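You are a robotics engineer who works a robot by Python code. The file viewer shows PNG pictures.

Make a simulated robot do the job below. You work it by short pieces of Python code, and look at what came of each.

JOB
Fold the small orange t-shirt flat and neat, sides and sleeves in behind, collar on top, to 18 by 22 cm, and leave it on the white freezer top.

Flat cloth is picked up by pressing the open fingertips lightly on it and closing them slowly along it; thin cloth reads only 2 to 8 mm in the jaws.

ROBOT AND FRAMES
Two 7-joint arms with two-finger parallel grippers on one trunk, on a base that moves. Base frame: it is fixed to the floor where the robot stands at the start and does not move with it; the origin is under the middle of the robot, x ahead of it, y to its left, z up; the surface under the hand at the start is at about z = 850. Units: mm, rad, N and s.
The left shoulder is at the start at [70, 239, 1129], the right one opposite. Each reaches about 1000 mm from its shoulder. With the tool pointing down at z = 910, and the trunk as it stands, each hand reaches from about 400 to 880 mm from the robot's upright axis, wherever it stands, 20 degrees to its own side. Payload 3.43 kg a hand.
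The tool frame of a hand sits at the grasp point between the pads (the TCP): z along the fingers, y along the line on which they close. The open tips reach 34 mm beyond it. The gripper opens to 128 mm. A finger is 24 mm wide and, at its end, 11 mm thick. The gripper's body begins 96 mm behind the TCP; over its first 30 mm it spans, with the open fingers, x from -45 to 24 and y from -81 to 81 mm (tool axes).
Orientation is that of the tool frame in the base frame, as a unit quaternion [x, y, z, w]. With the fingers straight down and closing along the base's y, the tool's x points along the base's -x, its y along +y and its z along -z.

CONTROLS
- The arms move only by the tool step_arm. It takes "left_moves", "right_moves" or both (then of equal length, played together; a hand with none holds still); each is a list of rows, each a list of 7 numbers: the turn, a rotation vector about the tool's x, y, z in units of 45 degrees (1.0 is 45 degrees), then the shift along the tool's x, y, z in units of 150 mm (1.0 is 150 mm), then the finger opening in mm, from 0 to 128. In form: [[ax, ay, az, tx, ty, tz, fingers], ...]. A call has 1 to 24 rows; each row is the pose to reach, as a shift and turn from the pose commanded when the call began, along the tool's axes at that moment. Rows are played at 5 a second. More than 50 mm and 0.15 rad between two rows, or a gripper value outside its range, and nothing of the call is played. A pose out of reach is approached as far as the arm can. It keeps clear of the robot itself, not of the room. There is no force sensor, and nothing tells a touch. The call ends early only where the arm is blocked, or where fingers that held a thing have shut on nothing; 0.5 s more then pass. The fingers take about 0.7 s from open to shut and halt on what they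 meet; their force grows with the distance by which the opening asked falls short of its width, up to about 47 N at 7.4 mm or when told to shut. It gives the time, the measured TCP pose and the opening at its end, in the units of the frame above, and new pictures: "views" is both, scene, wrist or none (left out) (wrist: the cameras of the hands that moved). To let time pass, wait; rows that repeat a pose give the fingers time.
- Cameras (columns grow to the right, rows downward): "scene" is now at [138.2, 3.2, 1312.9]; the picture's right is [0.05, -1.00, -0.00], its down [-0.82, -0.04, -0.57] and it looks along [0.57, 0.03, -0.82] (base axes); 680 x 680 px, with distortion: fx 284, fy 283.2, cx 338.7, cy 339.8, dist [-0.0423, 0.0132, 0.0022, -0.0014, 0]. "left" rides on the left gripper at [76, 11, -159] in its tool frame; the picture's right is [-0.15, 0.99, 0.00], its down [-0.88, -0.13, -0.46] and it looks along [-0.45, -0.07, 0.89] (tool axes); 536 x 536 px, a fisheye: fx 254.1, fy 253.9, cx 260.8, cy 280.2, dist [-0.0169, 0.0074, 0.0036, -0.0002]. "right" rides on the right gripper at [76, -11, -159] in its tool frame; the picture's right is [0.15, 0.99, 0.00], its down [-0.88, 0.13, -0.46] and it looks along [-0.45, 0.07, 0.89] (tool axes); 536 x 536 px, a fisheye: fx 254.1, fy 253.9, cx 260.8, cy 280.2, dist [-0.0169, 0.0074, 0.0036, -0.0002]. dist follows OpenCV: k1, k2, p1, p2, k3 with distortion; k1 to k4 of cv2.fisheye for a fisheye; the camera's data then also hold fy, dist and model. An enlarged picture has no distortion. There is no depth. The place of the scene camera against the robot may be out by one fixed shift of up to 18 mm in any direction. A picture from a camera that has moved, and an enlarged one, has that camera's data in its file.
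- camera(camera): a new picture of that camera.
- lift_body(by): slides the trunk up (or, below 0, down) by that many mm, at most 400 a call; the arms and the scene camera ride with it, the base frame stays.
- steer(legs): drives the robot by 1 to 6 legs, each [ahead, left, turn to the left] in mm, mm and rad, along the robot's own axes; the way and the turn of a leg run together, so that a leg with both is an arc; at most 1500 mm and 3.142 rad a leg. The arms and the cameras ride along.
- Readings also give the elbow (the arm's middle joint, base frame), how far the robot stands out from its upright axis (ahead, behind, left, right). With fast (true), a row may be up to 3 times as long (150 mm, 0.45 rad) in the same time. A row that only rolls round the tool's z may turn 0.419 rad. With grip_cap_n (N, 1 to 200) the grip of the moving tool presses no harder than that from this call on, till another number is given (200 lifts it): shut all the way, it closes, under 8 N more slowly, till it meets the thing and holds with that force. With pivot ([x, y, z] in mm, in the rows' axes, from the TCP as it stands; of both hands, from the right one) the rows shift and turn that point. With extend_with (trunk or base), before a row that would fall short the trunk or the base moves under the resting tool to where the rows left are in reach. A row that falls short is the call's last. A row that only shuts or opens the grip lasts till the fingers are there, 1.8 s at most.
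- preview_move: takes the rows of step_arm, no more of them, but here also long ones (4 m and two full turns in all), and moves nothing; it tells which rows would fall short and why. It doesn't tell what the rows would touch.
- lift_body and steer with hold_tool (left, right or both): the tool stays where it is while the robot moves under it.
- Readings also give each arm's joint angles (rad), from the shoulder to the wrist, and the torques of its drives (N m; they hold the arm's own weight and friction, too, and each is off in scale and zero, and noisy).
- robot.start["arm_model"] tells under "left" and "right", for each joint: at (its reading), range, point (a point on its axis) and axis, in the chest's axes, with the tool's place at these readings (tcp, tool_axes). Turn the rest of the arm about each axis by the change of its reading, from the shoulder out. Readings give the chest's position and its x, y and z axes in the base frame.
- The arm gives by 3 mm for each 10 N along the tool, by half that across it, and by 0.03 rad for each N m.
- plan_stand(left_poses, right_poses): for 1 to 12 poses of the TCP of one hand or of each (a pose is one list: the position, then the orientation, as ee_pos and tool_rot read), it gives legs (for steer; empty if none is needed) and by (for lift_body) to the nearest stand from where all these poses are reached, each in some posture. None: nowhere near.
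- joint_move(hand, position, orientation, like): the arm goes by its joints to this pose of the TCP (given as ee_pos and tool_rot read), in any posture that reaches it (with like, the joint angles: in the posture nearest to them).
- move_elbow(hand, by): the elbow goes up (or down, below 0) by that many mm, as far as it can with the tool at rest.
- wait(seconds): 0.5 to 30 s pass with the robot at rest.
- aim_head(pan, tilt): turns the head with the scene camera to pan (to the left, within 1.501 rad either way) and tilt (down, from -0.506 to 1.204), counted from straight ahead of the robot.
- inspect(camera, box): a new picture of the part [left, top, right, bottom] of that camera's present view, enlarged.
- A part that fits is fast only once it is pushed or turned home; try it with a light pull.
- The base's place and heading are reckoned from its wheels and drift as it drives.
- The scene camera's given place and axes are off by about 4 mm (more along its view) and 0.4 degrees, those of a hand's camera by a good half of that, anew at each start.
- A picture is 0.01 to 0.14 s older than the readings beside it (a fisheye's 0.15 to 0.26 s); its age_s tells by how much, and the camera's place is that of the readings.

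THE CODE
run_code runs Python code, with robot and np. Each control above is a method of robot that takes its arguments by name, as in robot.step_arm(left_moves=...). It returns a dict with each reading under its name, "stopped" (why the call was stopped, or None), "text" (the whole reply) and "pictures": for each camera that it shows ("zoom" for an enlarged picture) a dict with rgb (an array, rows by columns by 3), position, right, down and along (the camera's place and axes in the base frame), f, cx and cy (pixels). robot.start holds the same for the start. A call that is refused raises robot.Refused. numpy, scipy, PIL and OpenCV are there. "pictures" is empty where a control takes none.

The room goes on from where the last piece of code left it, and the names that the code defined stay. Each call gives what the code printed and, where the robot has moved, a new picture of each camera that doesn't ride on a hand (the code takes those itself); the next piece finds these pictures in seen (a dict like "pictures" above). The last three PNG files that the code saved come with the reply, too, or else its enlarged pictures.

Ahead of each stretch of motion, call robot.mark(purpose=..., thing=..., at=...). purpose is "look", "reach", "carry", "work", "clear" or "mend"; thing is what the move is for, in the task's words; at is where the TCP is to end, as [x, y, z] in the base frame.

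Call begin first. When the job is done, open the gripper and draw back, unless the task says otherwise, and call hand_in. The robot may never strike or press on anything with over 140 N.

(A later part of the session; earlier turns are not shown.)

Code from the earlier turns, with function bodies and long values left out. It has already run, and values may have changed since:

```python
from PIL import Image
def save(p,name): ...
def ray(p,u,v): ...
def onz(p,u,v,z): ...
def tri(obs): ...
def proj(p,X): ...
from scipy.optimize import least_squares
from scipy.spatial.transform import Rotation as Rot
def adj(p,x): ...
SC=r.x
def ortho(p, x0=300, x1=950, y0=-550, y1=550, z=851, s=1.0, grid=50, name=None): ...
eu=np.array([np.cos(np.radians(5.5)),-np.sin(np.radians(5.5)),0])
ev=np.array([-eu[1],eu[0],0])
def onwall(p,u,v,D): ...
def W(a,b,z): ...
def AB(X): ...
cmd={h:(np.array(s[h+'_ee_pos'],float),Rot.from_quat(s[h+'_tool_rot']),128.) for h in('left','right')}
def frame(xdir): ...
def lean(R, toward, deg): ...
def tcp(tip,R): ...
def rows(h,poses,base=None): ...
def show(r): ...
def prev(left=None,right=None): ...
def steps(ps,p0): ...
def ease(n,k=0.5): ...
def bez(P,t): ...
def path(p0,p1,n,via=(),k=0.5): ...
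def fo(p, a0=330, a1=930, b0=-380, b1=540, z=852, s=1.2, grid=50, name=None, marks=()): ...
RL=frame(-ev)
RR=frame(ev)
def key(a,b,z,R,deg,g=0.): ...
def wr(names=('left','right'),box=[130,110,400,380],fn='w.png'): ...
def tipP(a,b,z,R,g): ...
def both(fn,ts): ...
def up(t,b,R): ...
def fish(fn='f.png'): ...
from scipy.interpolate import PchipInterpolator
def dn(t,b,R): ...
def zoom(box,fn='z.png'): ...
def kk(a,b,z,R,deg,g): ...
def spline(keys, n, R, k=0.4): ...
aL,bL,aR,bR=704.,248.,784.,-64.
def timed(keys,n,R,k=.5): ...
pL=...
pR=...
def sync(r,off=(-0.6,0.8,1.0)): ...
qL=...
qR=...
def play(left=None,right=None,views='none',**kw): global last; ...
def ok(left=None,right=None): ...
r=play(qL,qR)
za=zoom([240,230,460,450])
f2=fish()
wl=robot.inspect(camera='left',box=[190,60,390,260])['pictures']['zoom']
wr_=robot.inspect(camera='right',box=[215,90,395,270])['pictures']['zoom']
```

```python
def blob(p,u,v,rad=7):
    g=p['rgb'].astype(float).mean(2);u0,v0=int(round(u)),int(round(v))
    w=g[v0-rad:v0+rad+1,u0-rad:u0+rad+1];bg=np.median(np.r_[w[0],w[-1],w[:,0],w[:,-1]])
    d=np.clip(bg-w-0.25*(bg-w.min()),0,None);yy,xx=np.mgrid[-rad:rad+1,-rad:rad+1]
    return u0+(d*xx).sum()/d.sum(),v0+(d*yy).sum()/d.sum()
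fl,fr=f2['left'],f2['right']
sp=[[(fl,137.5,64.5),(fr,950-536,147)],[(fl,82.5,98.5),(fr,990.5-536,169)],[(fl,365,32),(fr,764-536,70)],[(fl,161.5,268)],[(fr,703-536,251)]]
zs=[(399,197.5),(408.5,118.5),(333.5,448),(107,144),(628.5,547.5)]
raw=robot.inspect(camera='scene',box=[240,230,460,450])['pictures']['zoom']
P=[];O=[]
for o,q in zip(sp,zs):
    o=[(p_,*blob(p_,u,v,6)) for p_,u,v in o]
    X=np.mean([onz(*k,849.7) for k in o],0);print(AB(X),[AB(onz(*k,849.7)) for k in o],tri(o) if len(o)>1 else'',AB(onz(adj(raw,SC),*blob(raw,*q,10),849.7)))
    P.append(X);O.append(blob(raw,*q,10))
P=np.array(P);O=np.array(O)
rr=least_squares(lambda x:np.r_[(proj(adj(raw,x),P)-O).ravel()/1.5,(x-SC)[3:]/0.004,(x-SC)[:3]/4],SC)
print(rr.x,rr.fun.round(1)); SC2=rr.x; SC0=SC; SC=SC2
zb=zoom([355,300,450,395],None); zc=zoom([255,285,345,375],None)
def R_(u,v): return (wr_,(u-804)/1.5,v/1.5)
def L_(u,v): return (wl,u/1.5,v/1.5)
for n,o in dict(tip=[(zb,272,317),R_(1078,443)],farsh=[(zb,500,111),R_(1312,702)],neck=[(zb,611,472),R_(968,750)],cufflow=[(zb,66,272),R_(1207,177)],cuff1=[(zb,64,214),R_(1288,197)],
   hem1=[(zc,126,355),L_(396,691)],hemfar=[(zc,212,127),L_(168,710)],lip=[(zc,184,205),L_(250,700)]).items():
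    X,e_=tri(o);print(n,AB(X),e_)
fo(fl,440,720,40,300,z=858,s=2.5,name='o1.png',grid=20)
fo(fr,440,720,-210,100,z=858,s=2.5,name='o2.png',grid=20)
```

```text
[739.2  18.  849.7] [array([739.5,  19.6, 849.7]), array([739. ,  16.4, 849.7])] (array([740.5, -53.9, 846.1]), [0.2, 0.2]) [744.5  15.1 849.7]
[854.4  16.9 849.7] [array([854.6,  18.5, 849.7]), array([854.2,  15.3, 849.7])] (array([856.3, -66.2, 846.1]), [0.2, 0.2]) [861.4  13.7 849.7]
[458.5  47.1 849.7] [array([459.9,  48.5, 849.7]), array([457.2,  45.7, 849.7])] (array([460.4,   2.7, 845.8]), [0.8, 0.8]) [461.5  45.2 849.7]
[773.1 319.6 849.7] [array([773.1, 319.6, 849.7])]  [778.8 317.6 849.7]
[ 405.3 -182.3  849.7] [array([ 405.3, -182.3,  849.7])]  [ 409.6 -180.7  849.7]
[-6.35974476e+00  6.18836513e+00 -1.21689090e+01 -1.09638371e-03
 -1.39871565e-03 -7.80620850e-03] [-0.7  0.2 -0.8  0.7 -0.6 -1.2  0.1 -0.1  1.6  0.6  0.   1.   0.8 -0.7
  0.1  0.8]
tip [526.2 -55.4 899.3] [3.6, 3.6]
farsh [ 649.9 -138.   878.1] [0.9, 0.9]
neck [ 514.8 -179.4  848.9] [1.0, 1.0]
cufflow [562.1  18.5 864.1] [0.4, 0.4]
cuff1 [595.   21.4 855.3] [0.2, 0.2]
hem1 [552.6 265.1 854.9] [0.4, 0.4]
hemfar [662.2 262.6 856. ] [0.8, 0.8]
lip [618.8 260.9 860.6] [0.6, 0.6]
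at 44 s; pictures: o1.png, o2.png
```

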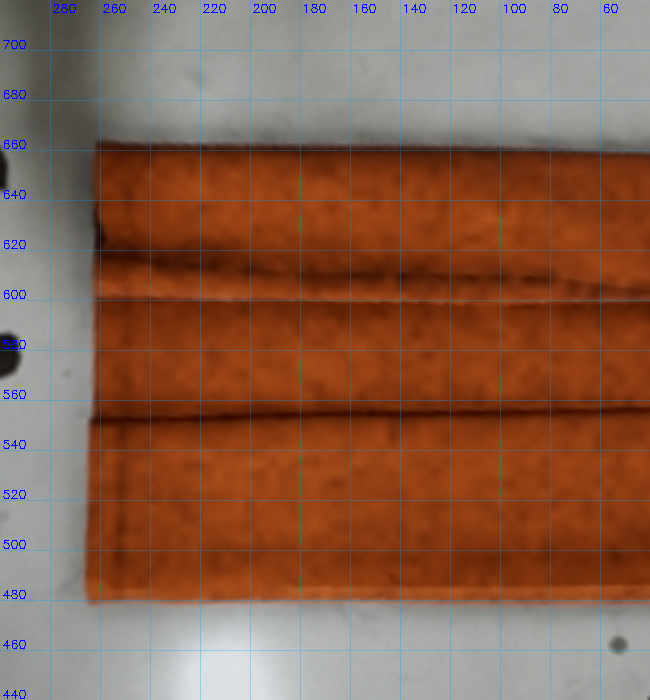

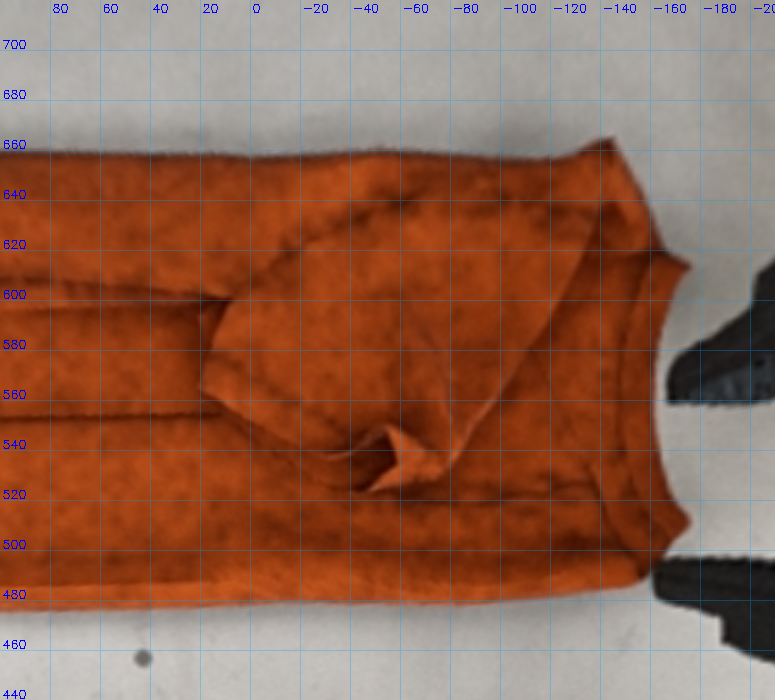

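```python
for n,o in dict(t1=[(zb,272,317),R_(1115,435)],t2=[(zb,281,355),R_(1078,443)],t3=[(zb,325,380),R_(1060,505)],t4=[(zb,240,386),R_(1048,405)],nearsh=[(zb,553,512),R_(915,697)],nearsh2=[(zb,589,484),R_(940,712)],farcol=[(zb,548,212),R_(1212,740)]).items():
    X,e_=tri(o);print(n,AB(X),e_)
w3=robot.inspect(camera='right',box=[222,190,312,280])['pictures']['zoom']
w4=robot.inspect(camera='right',box=[295,185,385,275])['pictures']['zoom']
Image.fromarray(np.hstack([w3['rgb'],w4['rgb']])).save('w.png')
zd=zoom([400,325,455,380],None); ze=zoom([390,300,445,355],None)
Image.fromarray(np.hstack([zd['rgb'],ze['rgb']])).save('z.png')
```

```text
t1 [544.2 -54.9 876.2] [0.3, 0.3]
t2 [534.3 -59.4 867.8] [0.7, 0.7]
t3 [537.5 -79.3 850. ] [0.8, 0.8]
t4 [525.  -48.1 858.2] [0.8, 0.8]
nearsh [ 488.6 -154.5  860.5] [0.4, 0.4]
nearsh2 [ 499.1 -162.8  862.6] [3.1, 3.1]
farcol [ 617.1 -160.3  863.6] [3.1, 3.1]
at 44 s; pictures: w.png, z.png
```

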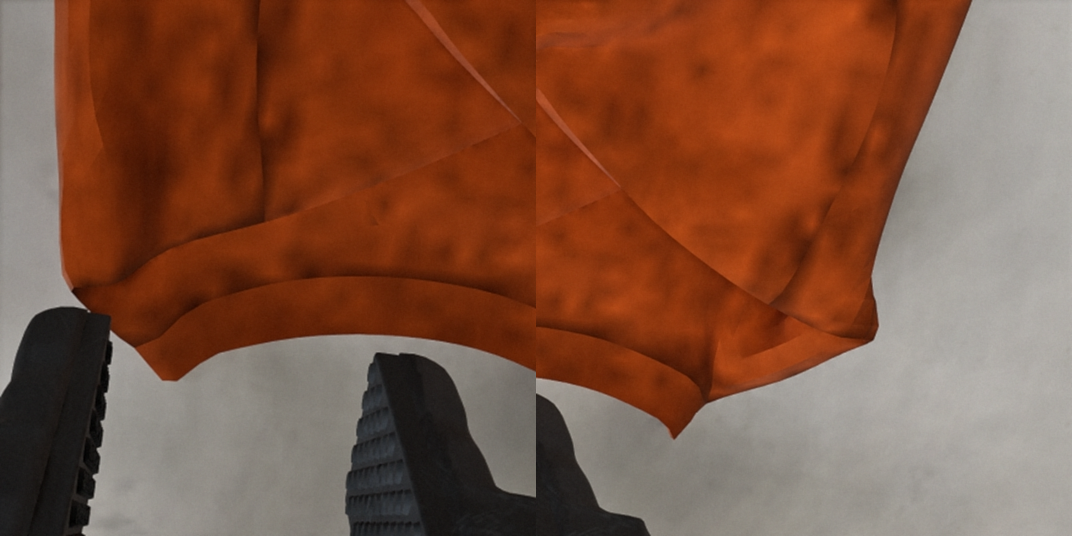

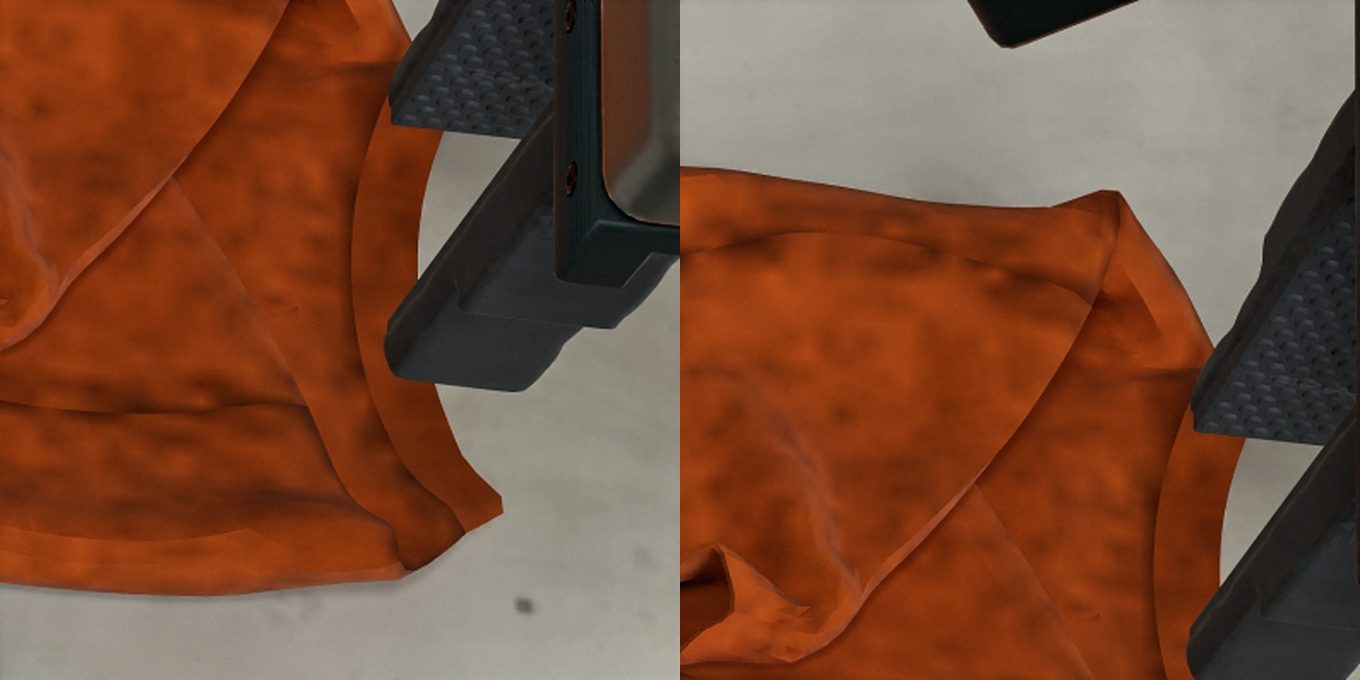

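```python
def dirv(deg): return eu*np.cos(np.radians(deg))+ev*np.sin(np.radians(deg))
def pose(a,b,z,yaw,ta,tb,g):
    # yaw: direction of the tool's x in (a,b); ta,tb: lean of the wrist toward +a and +b, degrees
    R=frame(dirv(yaw)); t=np.hypot(ta,tb)
    if t>1e-6: R=lean(R,(eu*ta+ev*tb)/t,t)
    return (tcp(W(a,b,z),R),R,float(g))
def tp(keys,n,k=.4):
    K=np.array(keys,float); P=PchipInterpolator(K[:,0],K[:,1:]); return [pose(*q) for q in P(ease(n,k))]
def boxpts(lo,hi,st=8):
    g=[np.linspace(l,h,max(2,int((h-l)/st)+1)) for l,h in zip(lo,hi)]
    return np.stack(np.meshgrid(*g),-1).reshape(-1,3)
HP=np.vstack([boxpts([-45,-83,-165],[24,83,-94]),boxpts([55,-35,-185],[100,35,-135]),boxpts([-55,-55,-290],[55,55,-165],11)])
from scipy.spatial import cKDTree
def gap(pl_,pr_): return round(float(cKDTree(pl_[1].apply(HP)+pl_[0]).query(pr_[1].apply(HP)+pr_[0])[0].min()),0)
aN,bN,aF,bF=508.,-132.,634.,-122.
MIR=91.
def foldkeys(a,b,z0,ze,yaws,tas,tbs):
    bf=MIR/2; r_=bf-b; T=[0,.08,.28,.5,.72,.92,1]
    bs=[b,b+.06*r_,bf-.62*r_,bf,bf+.62*r_,bf+.93*r_,bf+r_]
    zs=[z0,z0+.15*r_,z0+.66*r_,z0+.93*r_,z0+.70*r_,ze+.13*r_,ze]
    return [(t,a,b_,z_,y,ta,tb,0) for t,b_,z_,y,ta,tb in zip(T,bs,zs,yaws,tas,tbs)]
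kN=foldkeys(aN,bN,858,876,[108,114,143,180,217,244,252],[-30,-30,-31,-32,-33,-34,-34],[-8,-8,-4,0,5,10,11])
kF=foldkeys(aF,bF,856,874,[72,66,37,0,-37,-64,-72],[5,7,17,25,26,26,26],[-1,-1,0,0,4,7,8])
fR=tp(kN,24,.4); fL=tp(kF,24,.4)
s0R=pose(*kN[0][1:]); s0L=pose(*kF[0][1:])
print(gap(s0L,s0R),[gap(a_,b_) for a_,b_ in zip(fL,fR)])
print(steps(fL,s0L),steps(fR,s0R))
midL=pose(660,60,960,-10,0,0,36)
ok([midL,pose(650,-100,900,72,5,0,36),s0L]+fL[2::3],[pose(495,-135,900,108,-10,-3,36),s0R,s0R]+fR[2::3])
```

```text
36.0 [37.0, 39.0, 41.0, 46.0, 52.0, 60.0, 72.0, 85.0, 103.0, 123.0, 146.0, 169.0, 151.0, 134.0, 120.0, 109.0, 102.0, 96.0, 94.0, 92.0, 92.0, 92.0, 92.0, 93.0]
(np.float64(27.3), 0.155) (np.float64(29.1), 0.157)
every row is in reach
at 44 s; pictures: scene
```

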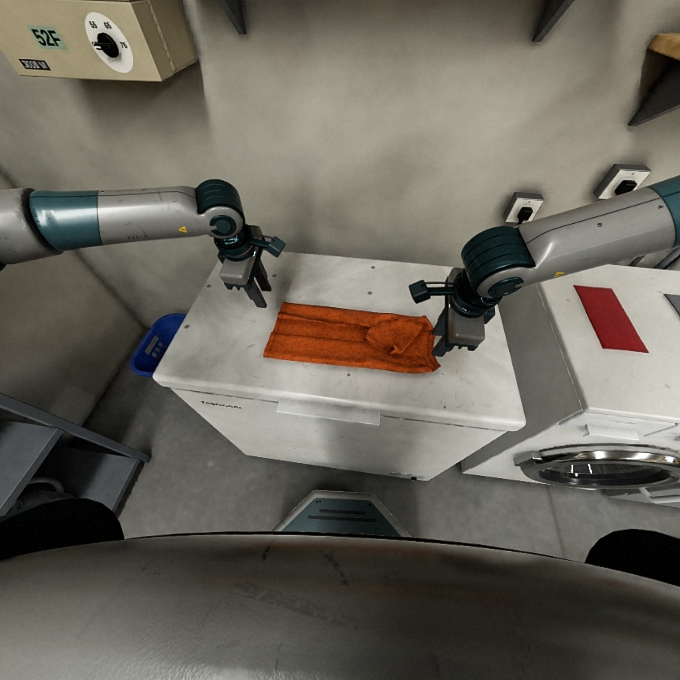

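```python
pR=tp([(0,500,-139,965,90,-12,0,36),(.17,566,-80,915,90,-12,0,36),(.30,584,-62,871,90,-12,0,36),(.38,571,-62,868,90,-12,0,36),(.58,530,-63,866.5,90,-12,0,36),(.68,521,-70,886,93,-11,0,36),(.86,495,-130,887,105,-8,-2,39),(1,492,-135,868,108,-7.5,-2.5,39)],22,.15)
pL=tp([(0,590,273,950,-90,-12,0,36),(.5,640,200,965,-40,-4,0,36),(1,680,60,960,15,2,0,39)],22,.3)
print(steps(pL,cmd['left']),steps(pR,cmd['right']),[gap(a_,b_) for a_,b_ in zip(pL,pR)][::3])
if ok(pL,pR):
    robot.mark(purpose='work',thing='sleeve of the orange t-shirt',at=list(map(float,pR[12][0])))
    r=play(pL,pR)
    zb=zoom([345,290,465,410])
    f2=fish()
    w2=wr(('right',),box=[170,130,380,340])
```

```text
(np.float64(14.4), 0.097) (np.float64(28.7), 0.068) [190.0, 133.0, 112.0, 104.0, 101.0, 111.0, 139.0, 141.0]
every row is in reach
t 49.4 stopped None
left tip [679.9  61.6 960.5] err [0.1 1.5 0.5] rot err 0.004 grip 39.1 q [1.482, 0.157, -1.567, 1.223, -1.625, 1.552, 1.232] tq [19.14, -0.46, 6.2, 0.53, 0.0, 0.11, 0.06] elb [497.0, 274.0, 1250.0]
right tip [ 491.4 -134.1  869.3] err [-0.5  1.   1.3] rot err 0.003 grip 38.8 q [1.66, 0.668, -2.183, 2.251, -2.049, 1.087, -0.079] tq [21.2, -0.39, 6.96, 2.13, -0.11, 0.17, 0.13] elb [423.0, -484.0, 1301.1]
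at 49 s; pictures: scene, z.png, f.png, w.png
```

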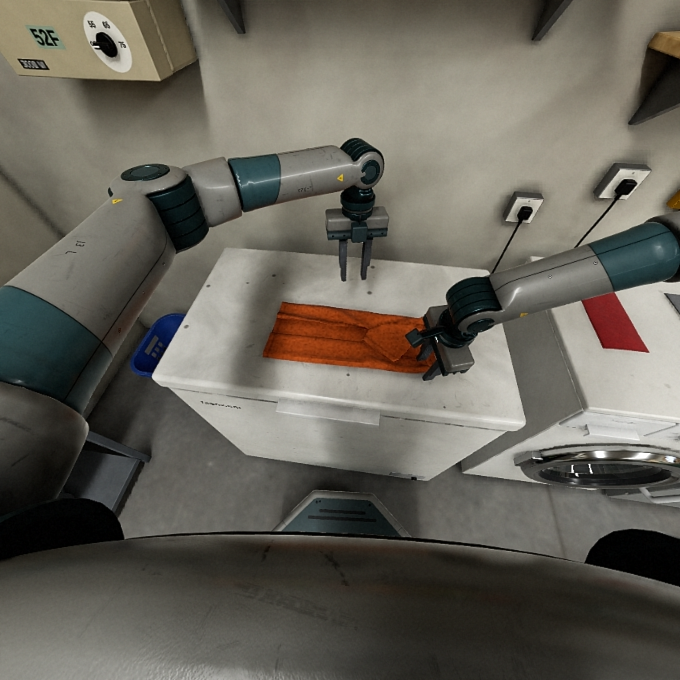

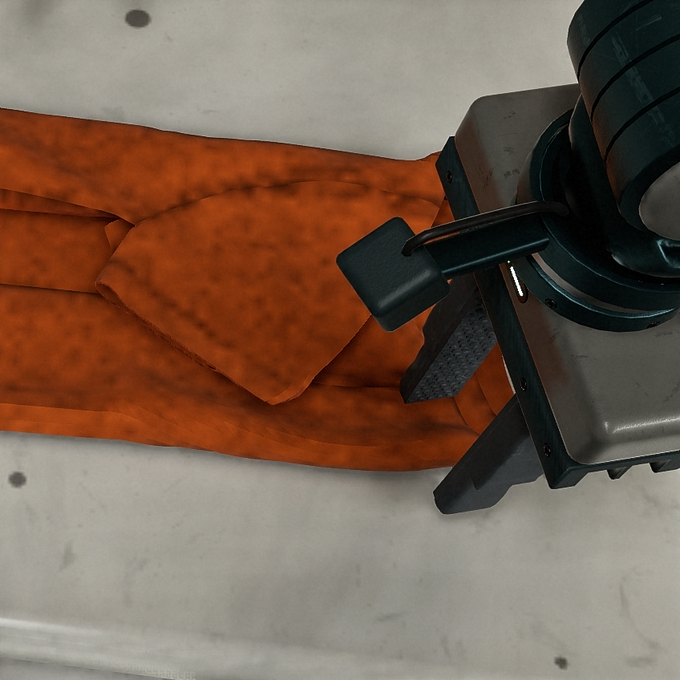

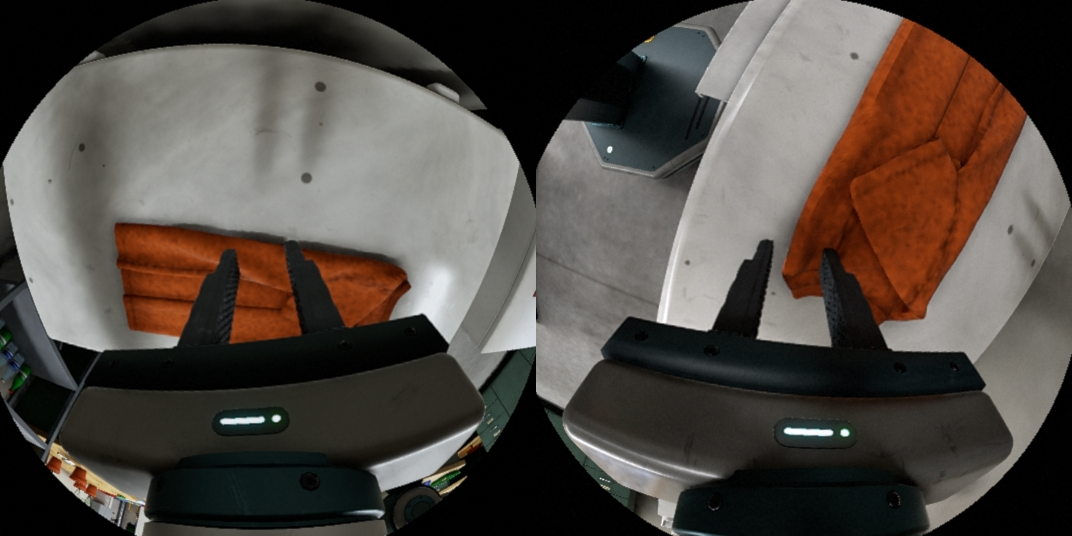

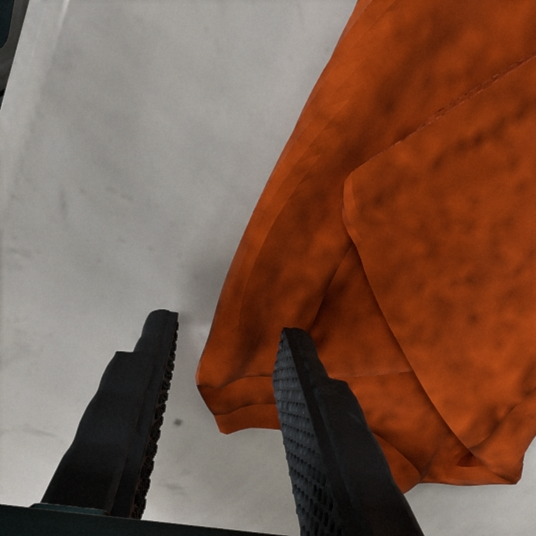

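```python
fo(f2['right'],440,700,-200,100,z=860,s=2.5,name='o1.png',grid=20,marks=[(492,-135)])
fo(f2['left'],440,720,-200,300,z=860,s=2,name='o2.png',grid=20)
za=zoom([240,230,460,450],None)
fo(za,440,720,-200,300,z=860,s=2,name='o3.png',grid=20)
wl=robot.inspect(camera='left',box=[340,220,440,320])['pictures']['zoom']
X,e_=tri([(f2['left'],411,286),(f2['right'],922-536,319)]);print(AB(X),e_)
```

```text
[ 634.4 -140.   891.9] [5.5, 5.5]
at 49 s; pictures: o1.png, o2.png, o3.png
```

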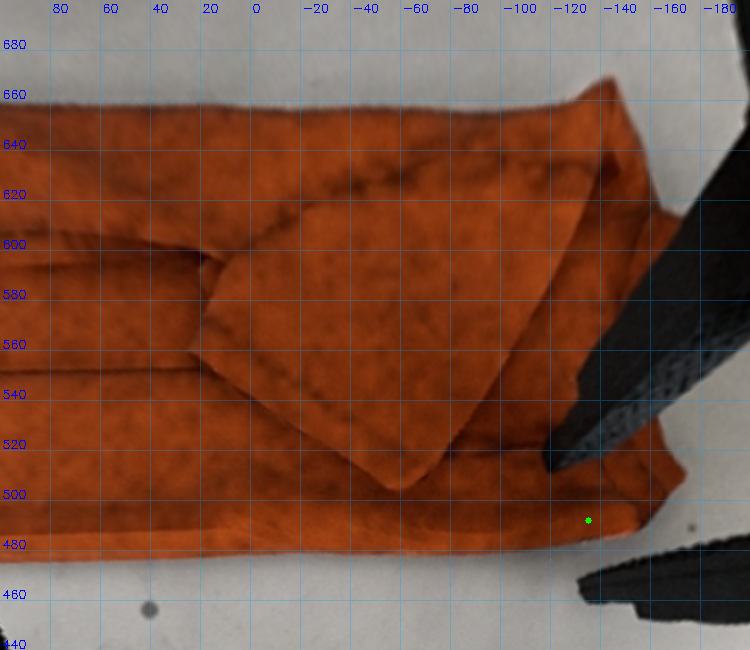

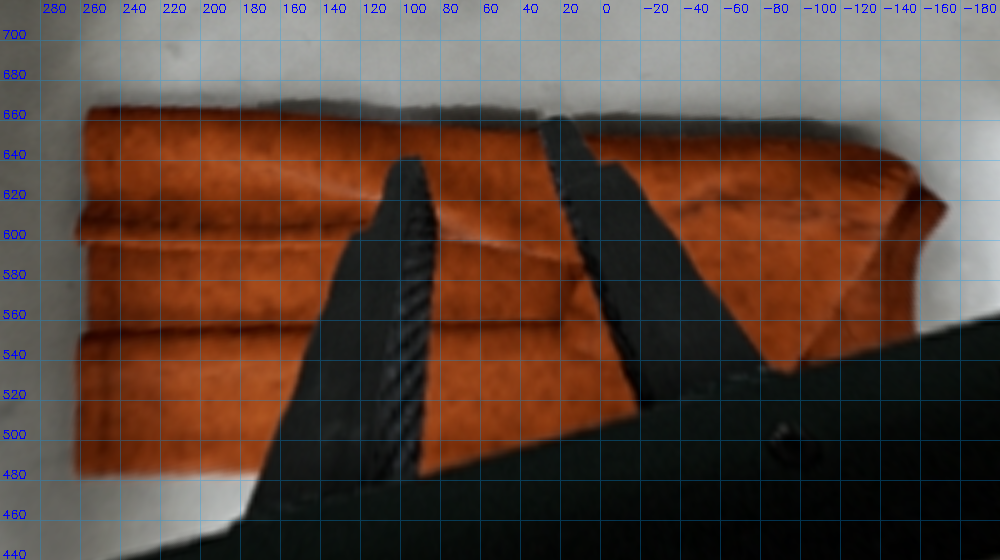

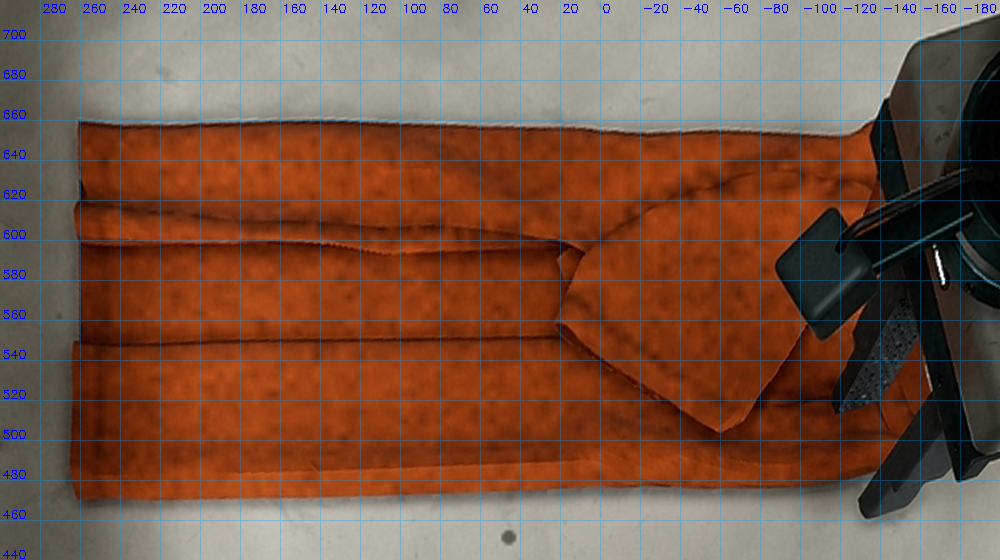

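```python
dN=dirv(198); c0=np.array([492.,-135.]); dn2=np.array([np.cos(np.radians(198)),np.sin(np.radians(198))])
pR=[pose(*c0,z_,108,-7.5,-2.5,39) for z_ in(860,854,851)]
for g,e in zip([35.5,32,28.5,25,21.5,18,15,12,0,0],[35.5,32,28.5,25,21.5,18,15,12,7,6]):
    c=c0-dn2*(39-e)/2*.9
    pR.append(pose(*c,853.3-e/2*np.sin(np.radians(8))+.2,108,-7.5,-2.5,g))
cN=c.copy()
robot.mark(purpose='work',thing='shoulder of the orange t-shirt',at=list(map(float,pR[-1][0])))
r=play(None,pR)
zb=zoom([345,290,465,410])
w2=wr(('right',),box=[170,130,380,340])
za=zoom([240,230,460,450],None)
fo(za,440,720,-200,300,z=860,s=2,name='o3.png',grid=20)
```

```text
t 52.5 stopped None
left tip [680.1  61.5 960.6] err [0.3 1.4 0.6] rot err 0.004 grip 39.1 q [1.482, 0.157, -1.567, 1.223, -1.625, 1.552, 1.23] tq [19.64, -0.23, 5.74, 0.69, 0.01, 0.0, 0.01] elb [497.0, 274.0, 1250.0]
right tip [ 505.6 -130.   854.9] err [-0.5  0.5  1.8] rot err 0.003 grip 4.4 q [1.63, 0.653, -2.176, 2.19, -2.049, 1.068, -0.11] tq [22.68, 0.47, 7.13, 2.53, -0.04, 0.02, 0.02] elb [427.0, -478.0, 1291.0]
at 53 s; pictures: scene, z.png, w.png, o3.png
```

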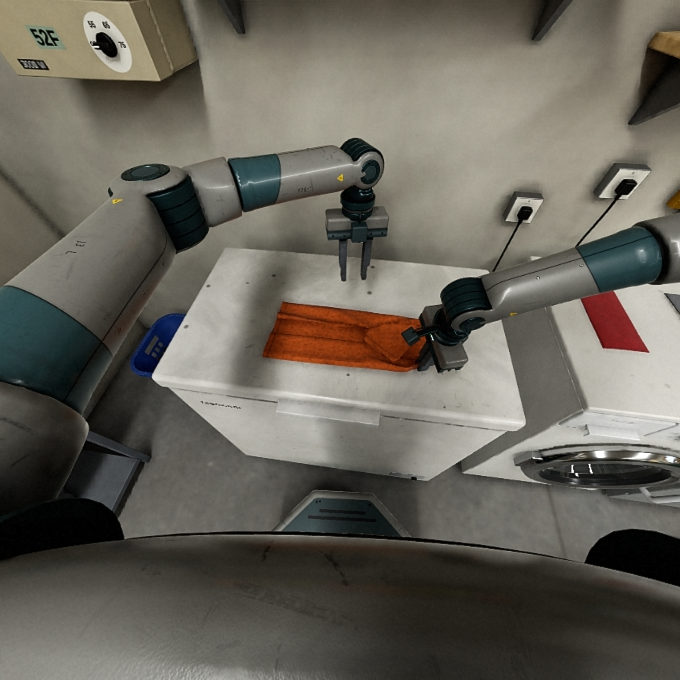

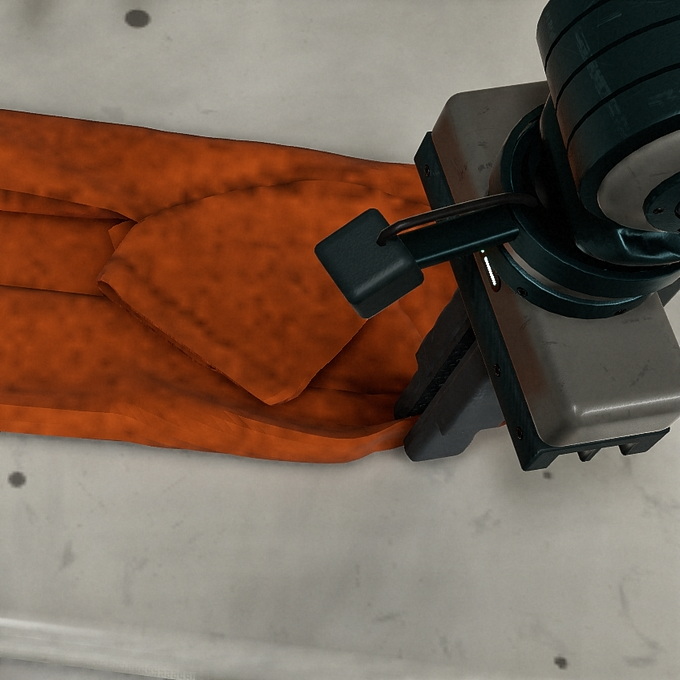

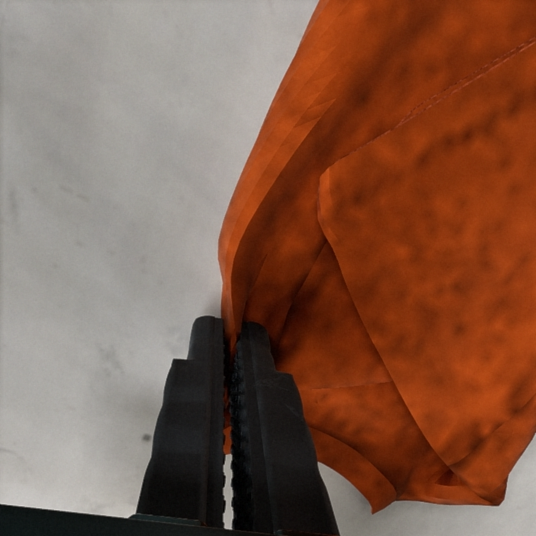

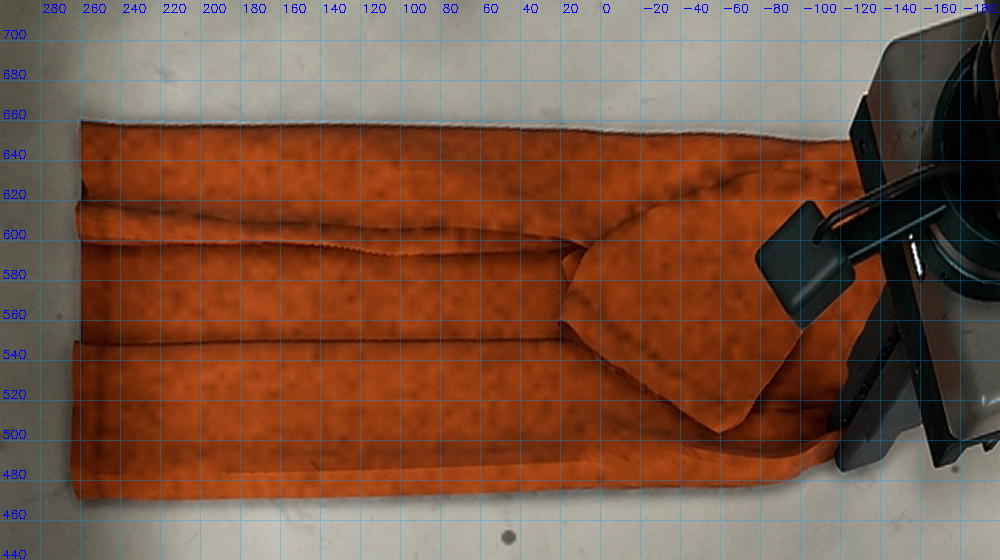

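```python
cF=np.array([641.,-122.])
pR=tp([(0,*cN,853.1,108,-7.5,-2.5,0),(.75,*cN,859,108,-27,-7,0),(1,*cN,859,108,-27,-7,0)],12,.3)
pL=tp([(0,680,60,960,15,2,0,39),(.45,662,-50,940,45,4,-1,39),(.8,644,-116,900,68,5,-1,39),(1,*cF,872,72,5,-1.5,39)],12,.4)
print(steps(pL,cmd['left']),steps(pR,cmd['right']),[gap(a_,b_) for a_,b_ in zip(pL,pR)])
if ok(pL,pR):
    robot.mark(purpose='reach',thing='shoulder of the orange t-shirt',at=list(map(float,pL[-1][0])))
    r=play(pL,pR)
    zb=zoom([345,270,465,390])
    w2=wr(box=[150,130,380,360])
    fo(w2['left'],560,720,-200,-20,z=864,s=3,name='o1.png',grid=20,marks=[cF])
```

```text
(np.float64(26.2), 0.134) (np.float64(1.9), 0.057) [136.0, 143.0, 143.0, 136.0, 121.0, 99.0, 77.0, 61.0, 48.0, 40.0, 35.0, 34.0]
every row is in reach
t 55.4 stopped None
left tip [ 641.3 -120.2  872. ] err [ 0.7  1.8 -0.1] rot err 0.008 grip 39.1 q [1.346, -0.278, -1.62, 0.792, -1.674, 1.497, 2.243] tq [17.97, -2.69, 3.91, 0.7, -0.1, 0.06, -0.06] elb [463.0, 91.0, 1197.0]
right tip [ 505.7 -130.2  860.4] err [-0.6  0.3  1.3] rot err 0.007 grip 4.4 q [1.452, 0.728, -2.138, 2.4, -2.646, 1.307, 0.166] tq [19.32, 1.9, 6.8, 4.51, -0.52, 0.32, 0.15] elb [404.0, -504.0, 1231.0]
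at 55 s; pictures: scene, z.png, w.png, o1.png
```

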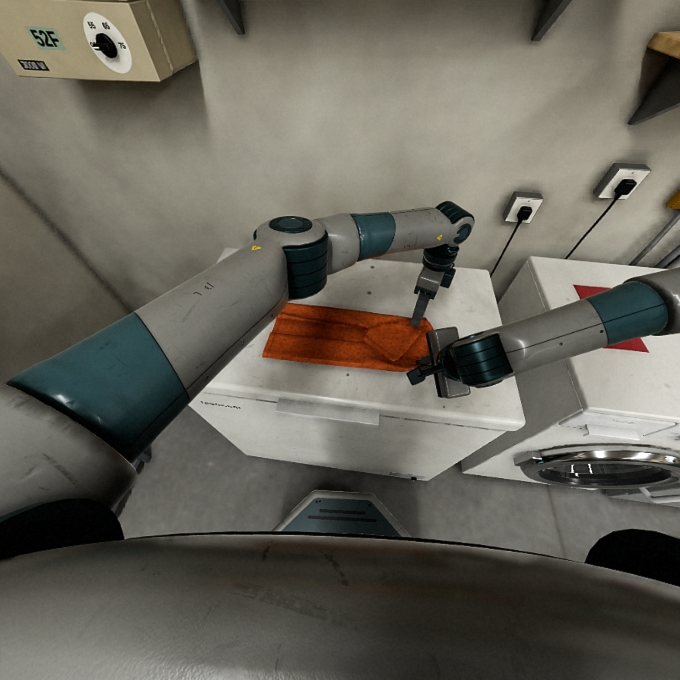

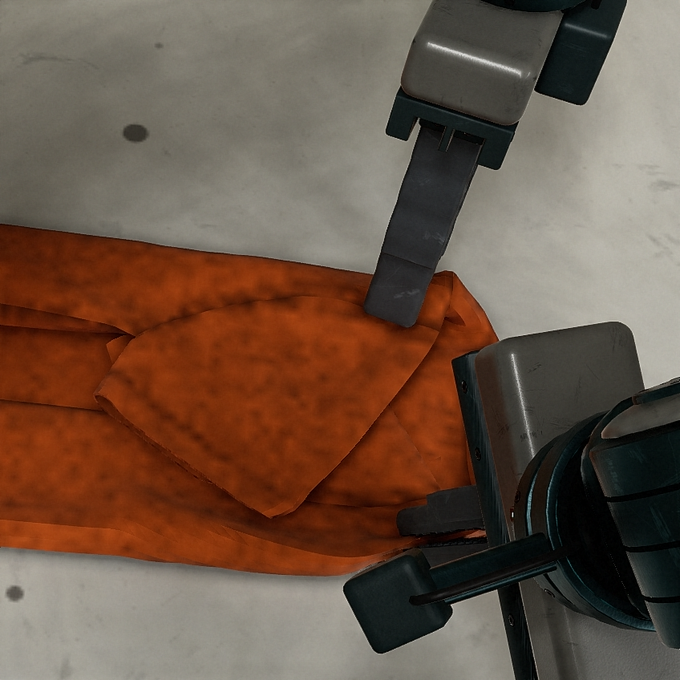

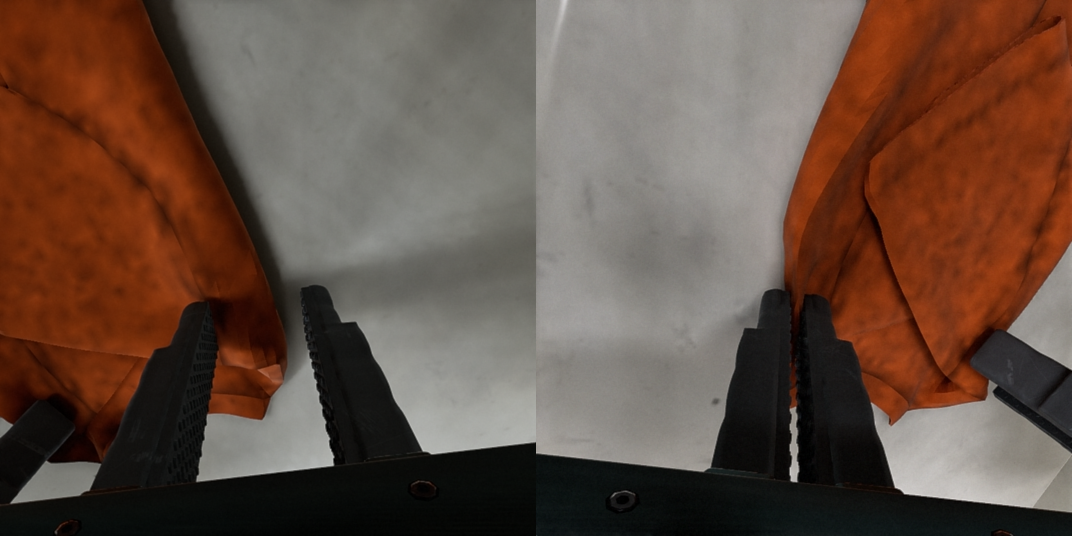

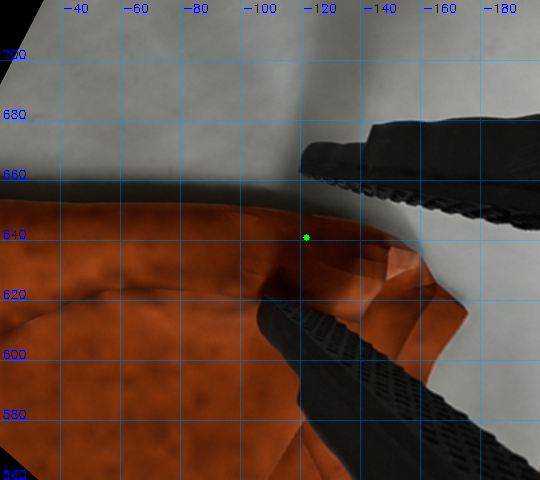

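```python
c0=np.array([640.,-126.]); df2=np.array([np.cos(np.radians(-18)),np.sin(np.radians(-18))])
pL=[pose(*c0,z_,72,5,-1.5,39) for z_ in(863,856,852)]
for g,e in zip([35.5,32,28.5,25,21.5,18,15,12,0,0],[35.5,32,28.5,25,21.5,18,15,12,7,6]):
    c=c0-df2*(39-e)/2*.85
    pL.append(pose(*c,853.6-e/2*np.sin(np.radians(5)),72,5,-1.5,g))
cF=c.copy(); print(cF,gap(pL[-1],cmd['right']))
if ok(pL,None):
    robot.mark(purpose='work',thing='shoulder of the orange t-shirt',at=list(map(float,pL[-1][0])))
    r=play(pL,None)
    zb=zoom([345,270,465,390])
    w2=wr(box=[150,130,380,360])
    za=zoom([240,230,460,450],None)
    fo(za,440,720,-200,300,z=858,s=2,name='o3.png',grid=20)
```

```text
[ 626.66143236 -121.66603665] 22.0
every row is in reach
t 58.2 stopped None
left tip [ 627.6 -120.3  855. ] err [1.  1.2 1.7] rot err 0.004 grip 4.4 q [1.321, -0.255, -1.639, 0.86, -1.695, 1.477, 2.295] tq [16.37, -2.22, 3.54, 0.6, 0.06, 0.35, 0.03] elb [463.0, 100.0, 1186.0]
right tip [ 505.6 -130.2  860.5] err [-0.7  0.3  1.4] rot err 0.006 grip 4.4 q [1.452, 0.728, -2.138, 2.4, -2.646, 1.306, 0.164] tq [19.74, 1.43, 5.98, 4.54, -0.49, 0.25, 0.14] elb [404.0, -504.0, 1231.0]
at 58 s; pictures: scene, z.png, w.png, o3.png
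```

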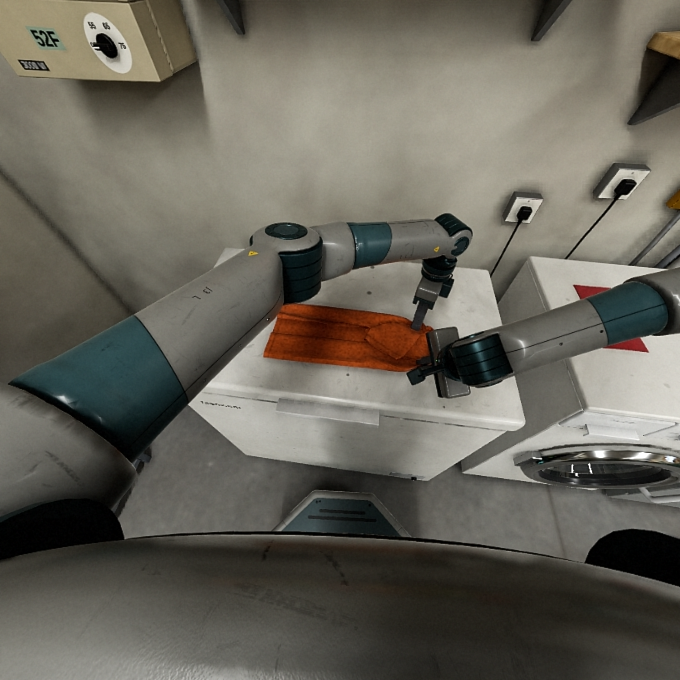

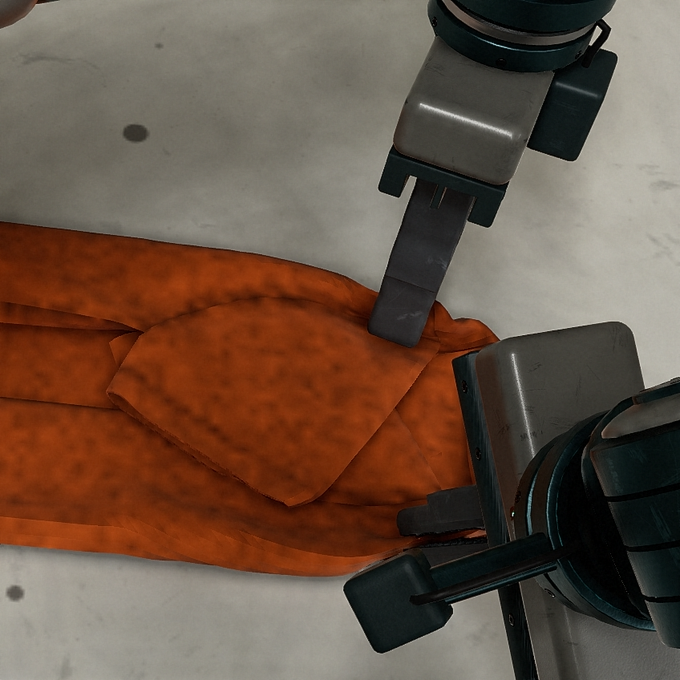

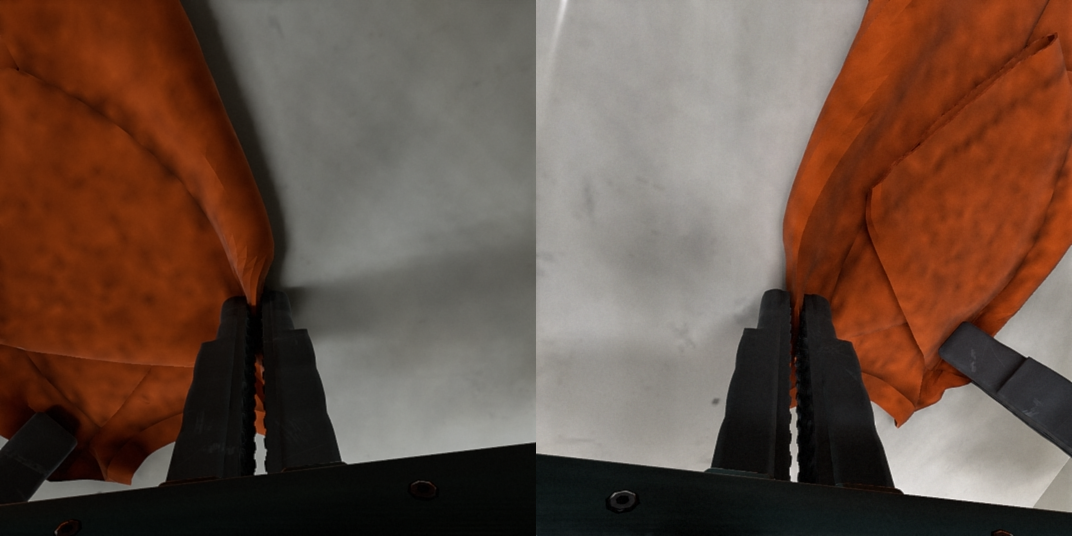

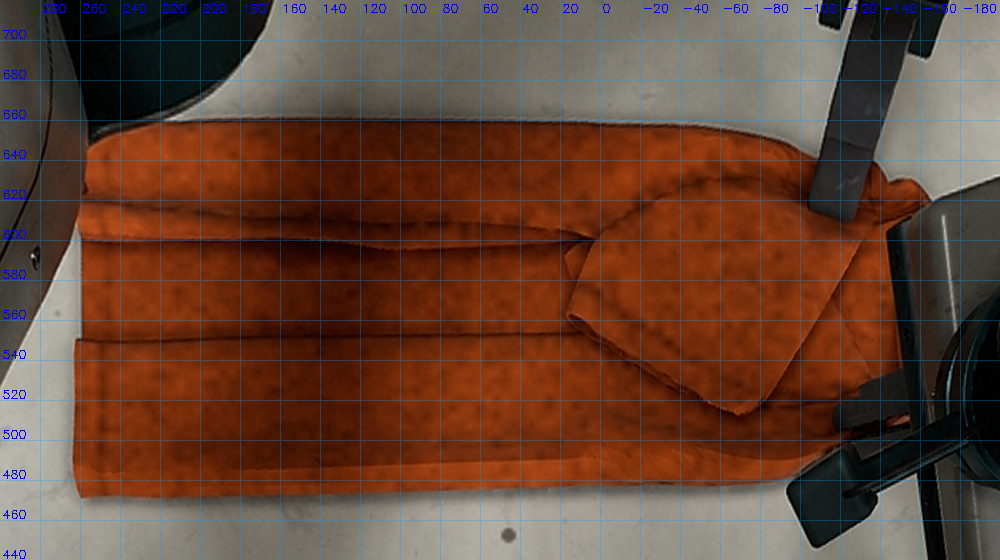

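```python
kN=foldkeys(cN[0],cN[1],859,876,[108,114,143,180,217,244,252],[-27,-28,-31,-32,-33,-34,-34],[-7,-7,-4,0,5,10,11])
kF=foldkeys(cF[0],cF[1],854,874,[72,66,37,0,-37,-64,-72],[5,8,18,26,27,27,27],[-1.5,-1,0,0,4,7,8])
kN=np.array(kN);kF=np.array(kF)
kN[:,1]+=np.array([0,0,1,2,2,2,2]); kF[:,1]+=np.array([0,0,1,2,3,3,3])
kF[1:5,3]+=np.array([5,9,11,8])
print(kN.round(0),kF.round(0))
def seg(K,t0,t1,n,k=.35):
    P=PchipInterpolator(K[:,0],K[:,1:]); return [pose(*q) for q in P(t0+(t1-t0)*ease(n,k))]
pR=seg(kN,0,.52,14);pL=seg(kF,0,.52,14)
print(steps(pL,cmd['left']),steps(pR,cmd['right']),[gap(a_,b_) for a_,b_ in zip(pL,pR)])
if ok(pL+seg(kF,.52,1,8),pR+seg(kN,.52,1,8)):
    robot.mark(purpose='work',thing='orange t-shirt',at=list(map(float,seg(kN,.52,1,2)[-1][0])))
    r=play(pL,pR)
    zb=zoom([240,200,460,420])
    f2=fish()
```

```text
[[ 0.000e+00  5.060e+02 -1.300e+02  8.590e+02  1.080e+02 -2.700e+01
  -7.000e+00  0.000e+00]
 [ 0.000e+00  5.060e+02 -1.200e+02  8.850e+02  1.140e+02 -2.800e+01
  -7.000e+00  0.000e+00]
 [ 0.000e+00  5.070e+02 -6.400e+01  9.750e+02  1.430e+02 -3.100e+01
  -4.000e+00  0.000e+00]
 [ 0.000e+00  5.080e+02  4.600e+01  1.023e+03  1.800e+02 -3.200e+01
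   0.000e+00  0.000e+00]
 [ 1.000e+00  5.080e+02  1.550e+02  9.820e+02  2.170e+02 -3.300e+01
   5.000e+00  0.000e+00]
 [ 1.000e+00  5.080e+02  2.090e+02  8.990e+02  2.440e+02 -3.400e+01
   1.000e+01  0.000e+00]
 [ 1.000e+00  5.080e+02  2.210e+02  8.760e+02  2.520e+02 -3.400e+01
   1.100e+01  0.000e+00]] [[ 0.00e+00  6.27e+02 -1.22e+02  8.54e+02  7.20e+01  5.00e+00 -2.00e+00
   0.00e+00]
 [ 0.00e+00  6.27e+02 -1.12e+02  8.84e+02  6.60e+01  8.00e+00 -1.00e+00
   0.00e+00]
 [ 0.00e+00  6.28e+02 -5.80e+01  9.73e+02  3.70e+01  1.80e+01  0.00e+00
   0.00e+00]
 [ 0.00e+00  6.29e+02  4.60e+01  1.02e+03  0.00e+00  2.60e+01  0.00e+00
   0.00e+00]
 [ 1.00e+00  6.30e+02  1.49e+02  9.79e+02 -3.70e+01  2.70e+01  4.00e+00
   0.00e+00]
 [ 1.00e+00  6.30e+02  2.01e+02  8.96e+02 -6.40e+01  2.70e+01  7.00e+00
   0.00e+00]
 [ 1.00e+00  6.30e+02  2.13e+02  8.74e+02 -7.20e+01  2.70e+01  8.00e+00
   0.00e+00]]
(np.float64(23.8), 0.129) (np.float64(24.9), 0.129) [25.0, 29.0, 33.0, 39.0, 47.0, 56.0, 68.0, 81.0, 97.0, 114.0, 132.0, 148.0, 163.0, 158.0]
every row is in reach
t 62.1 stopped None
left tip [ 629.    57.4 1021.2] err [0.6 2.1 1.2] rot err 0.008 grip 4.1 q [1.555, 0.019, -1.623, 0.869, -1.232, 1.854, 0.735] tq [20.3, -0.02, 4.69, -0.1, 0.45, 0.42, -0.04] elb [499.0, 215.0, 1283.0]
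right tip [ 506.8   57.7 1022.9] err [-1.2  2.   0.8] rot err 0.004 grip 4.4 q [1.977, 0.047, -2.072, 2.26, -1.991, 1.339, -0.815] tq [22.13, 4.47, 5.99, -0.48, -0.38, 0.66, 0.03] elb [470.0, -231.0, 1447.0]
at 63 s; pictures: scene, z.png, f.png
```

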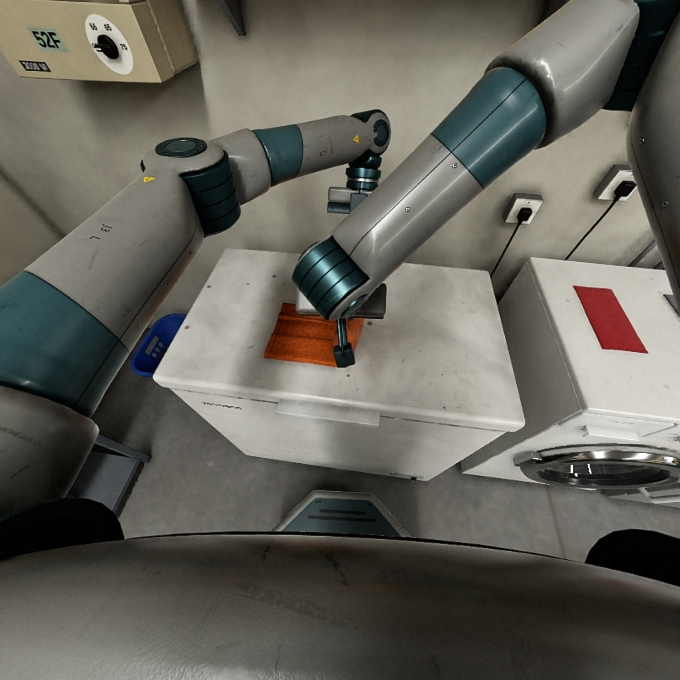

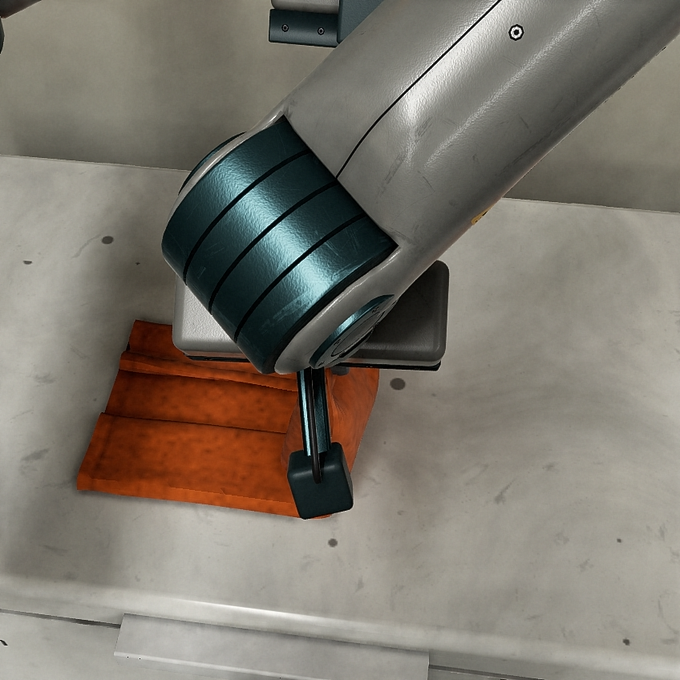

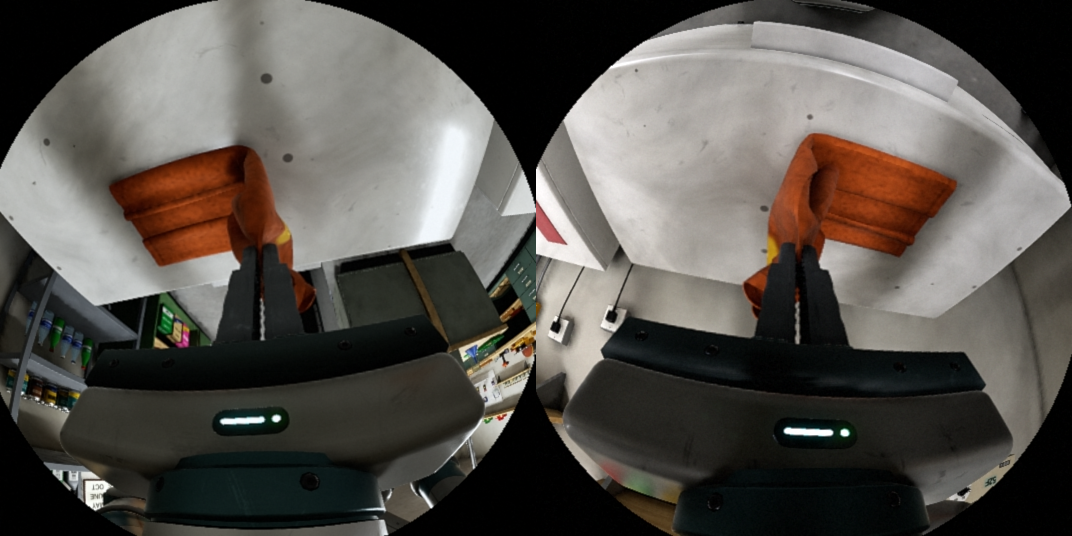

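```python
w2=wr(box=[170,120,350,330],fn='w0.png')
Image.open('w0.png').resize((1608,804),Image.LANCZOS).save('w.png')
import os; os.remove('w0.png')
```

```text
at 63 s; pictures: w.png
```

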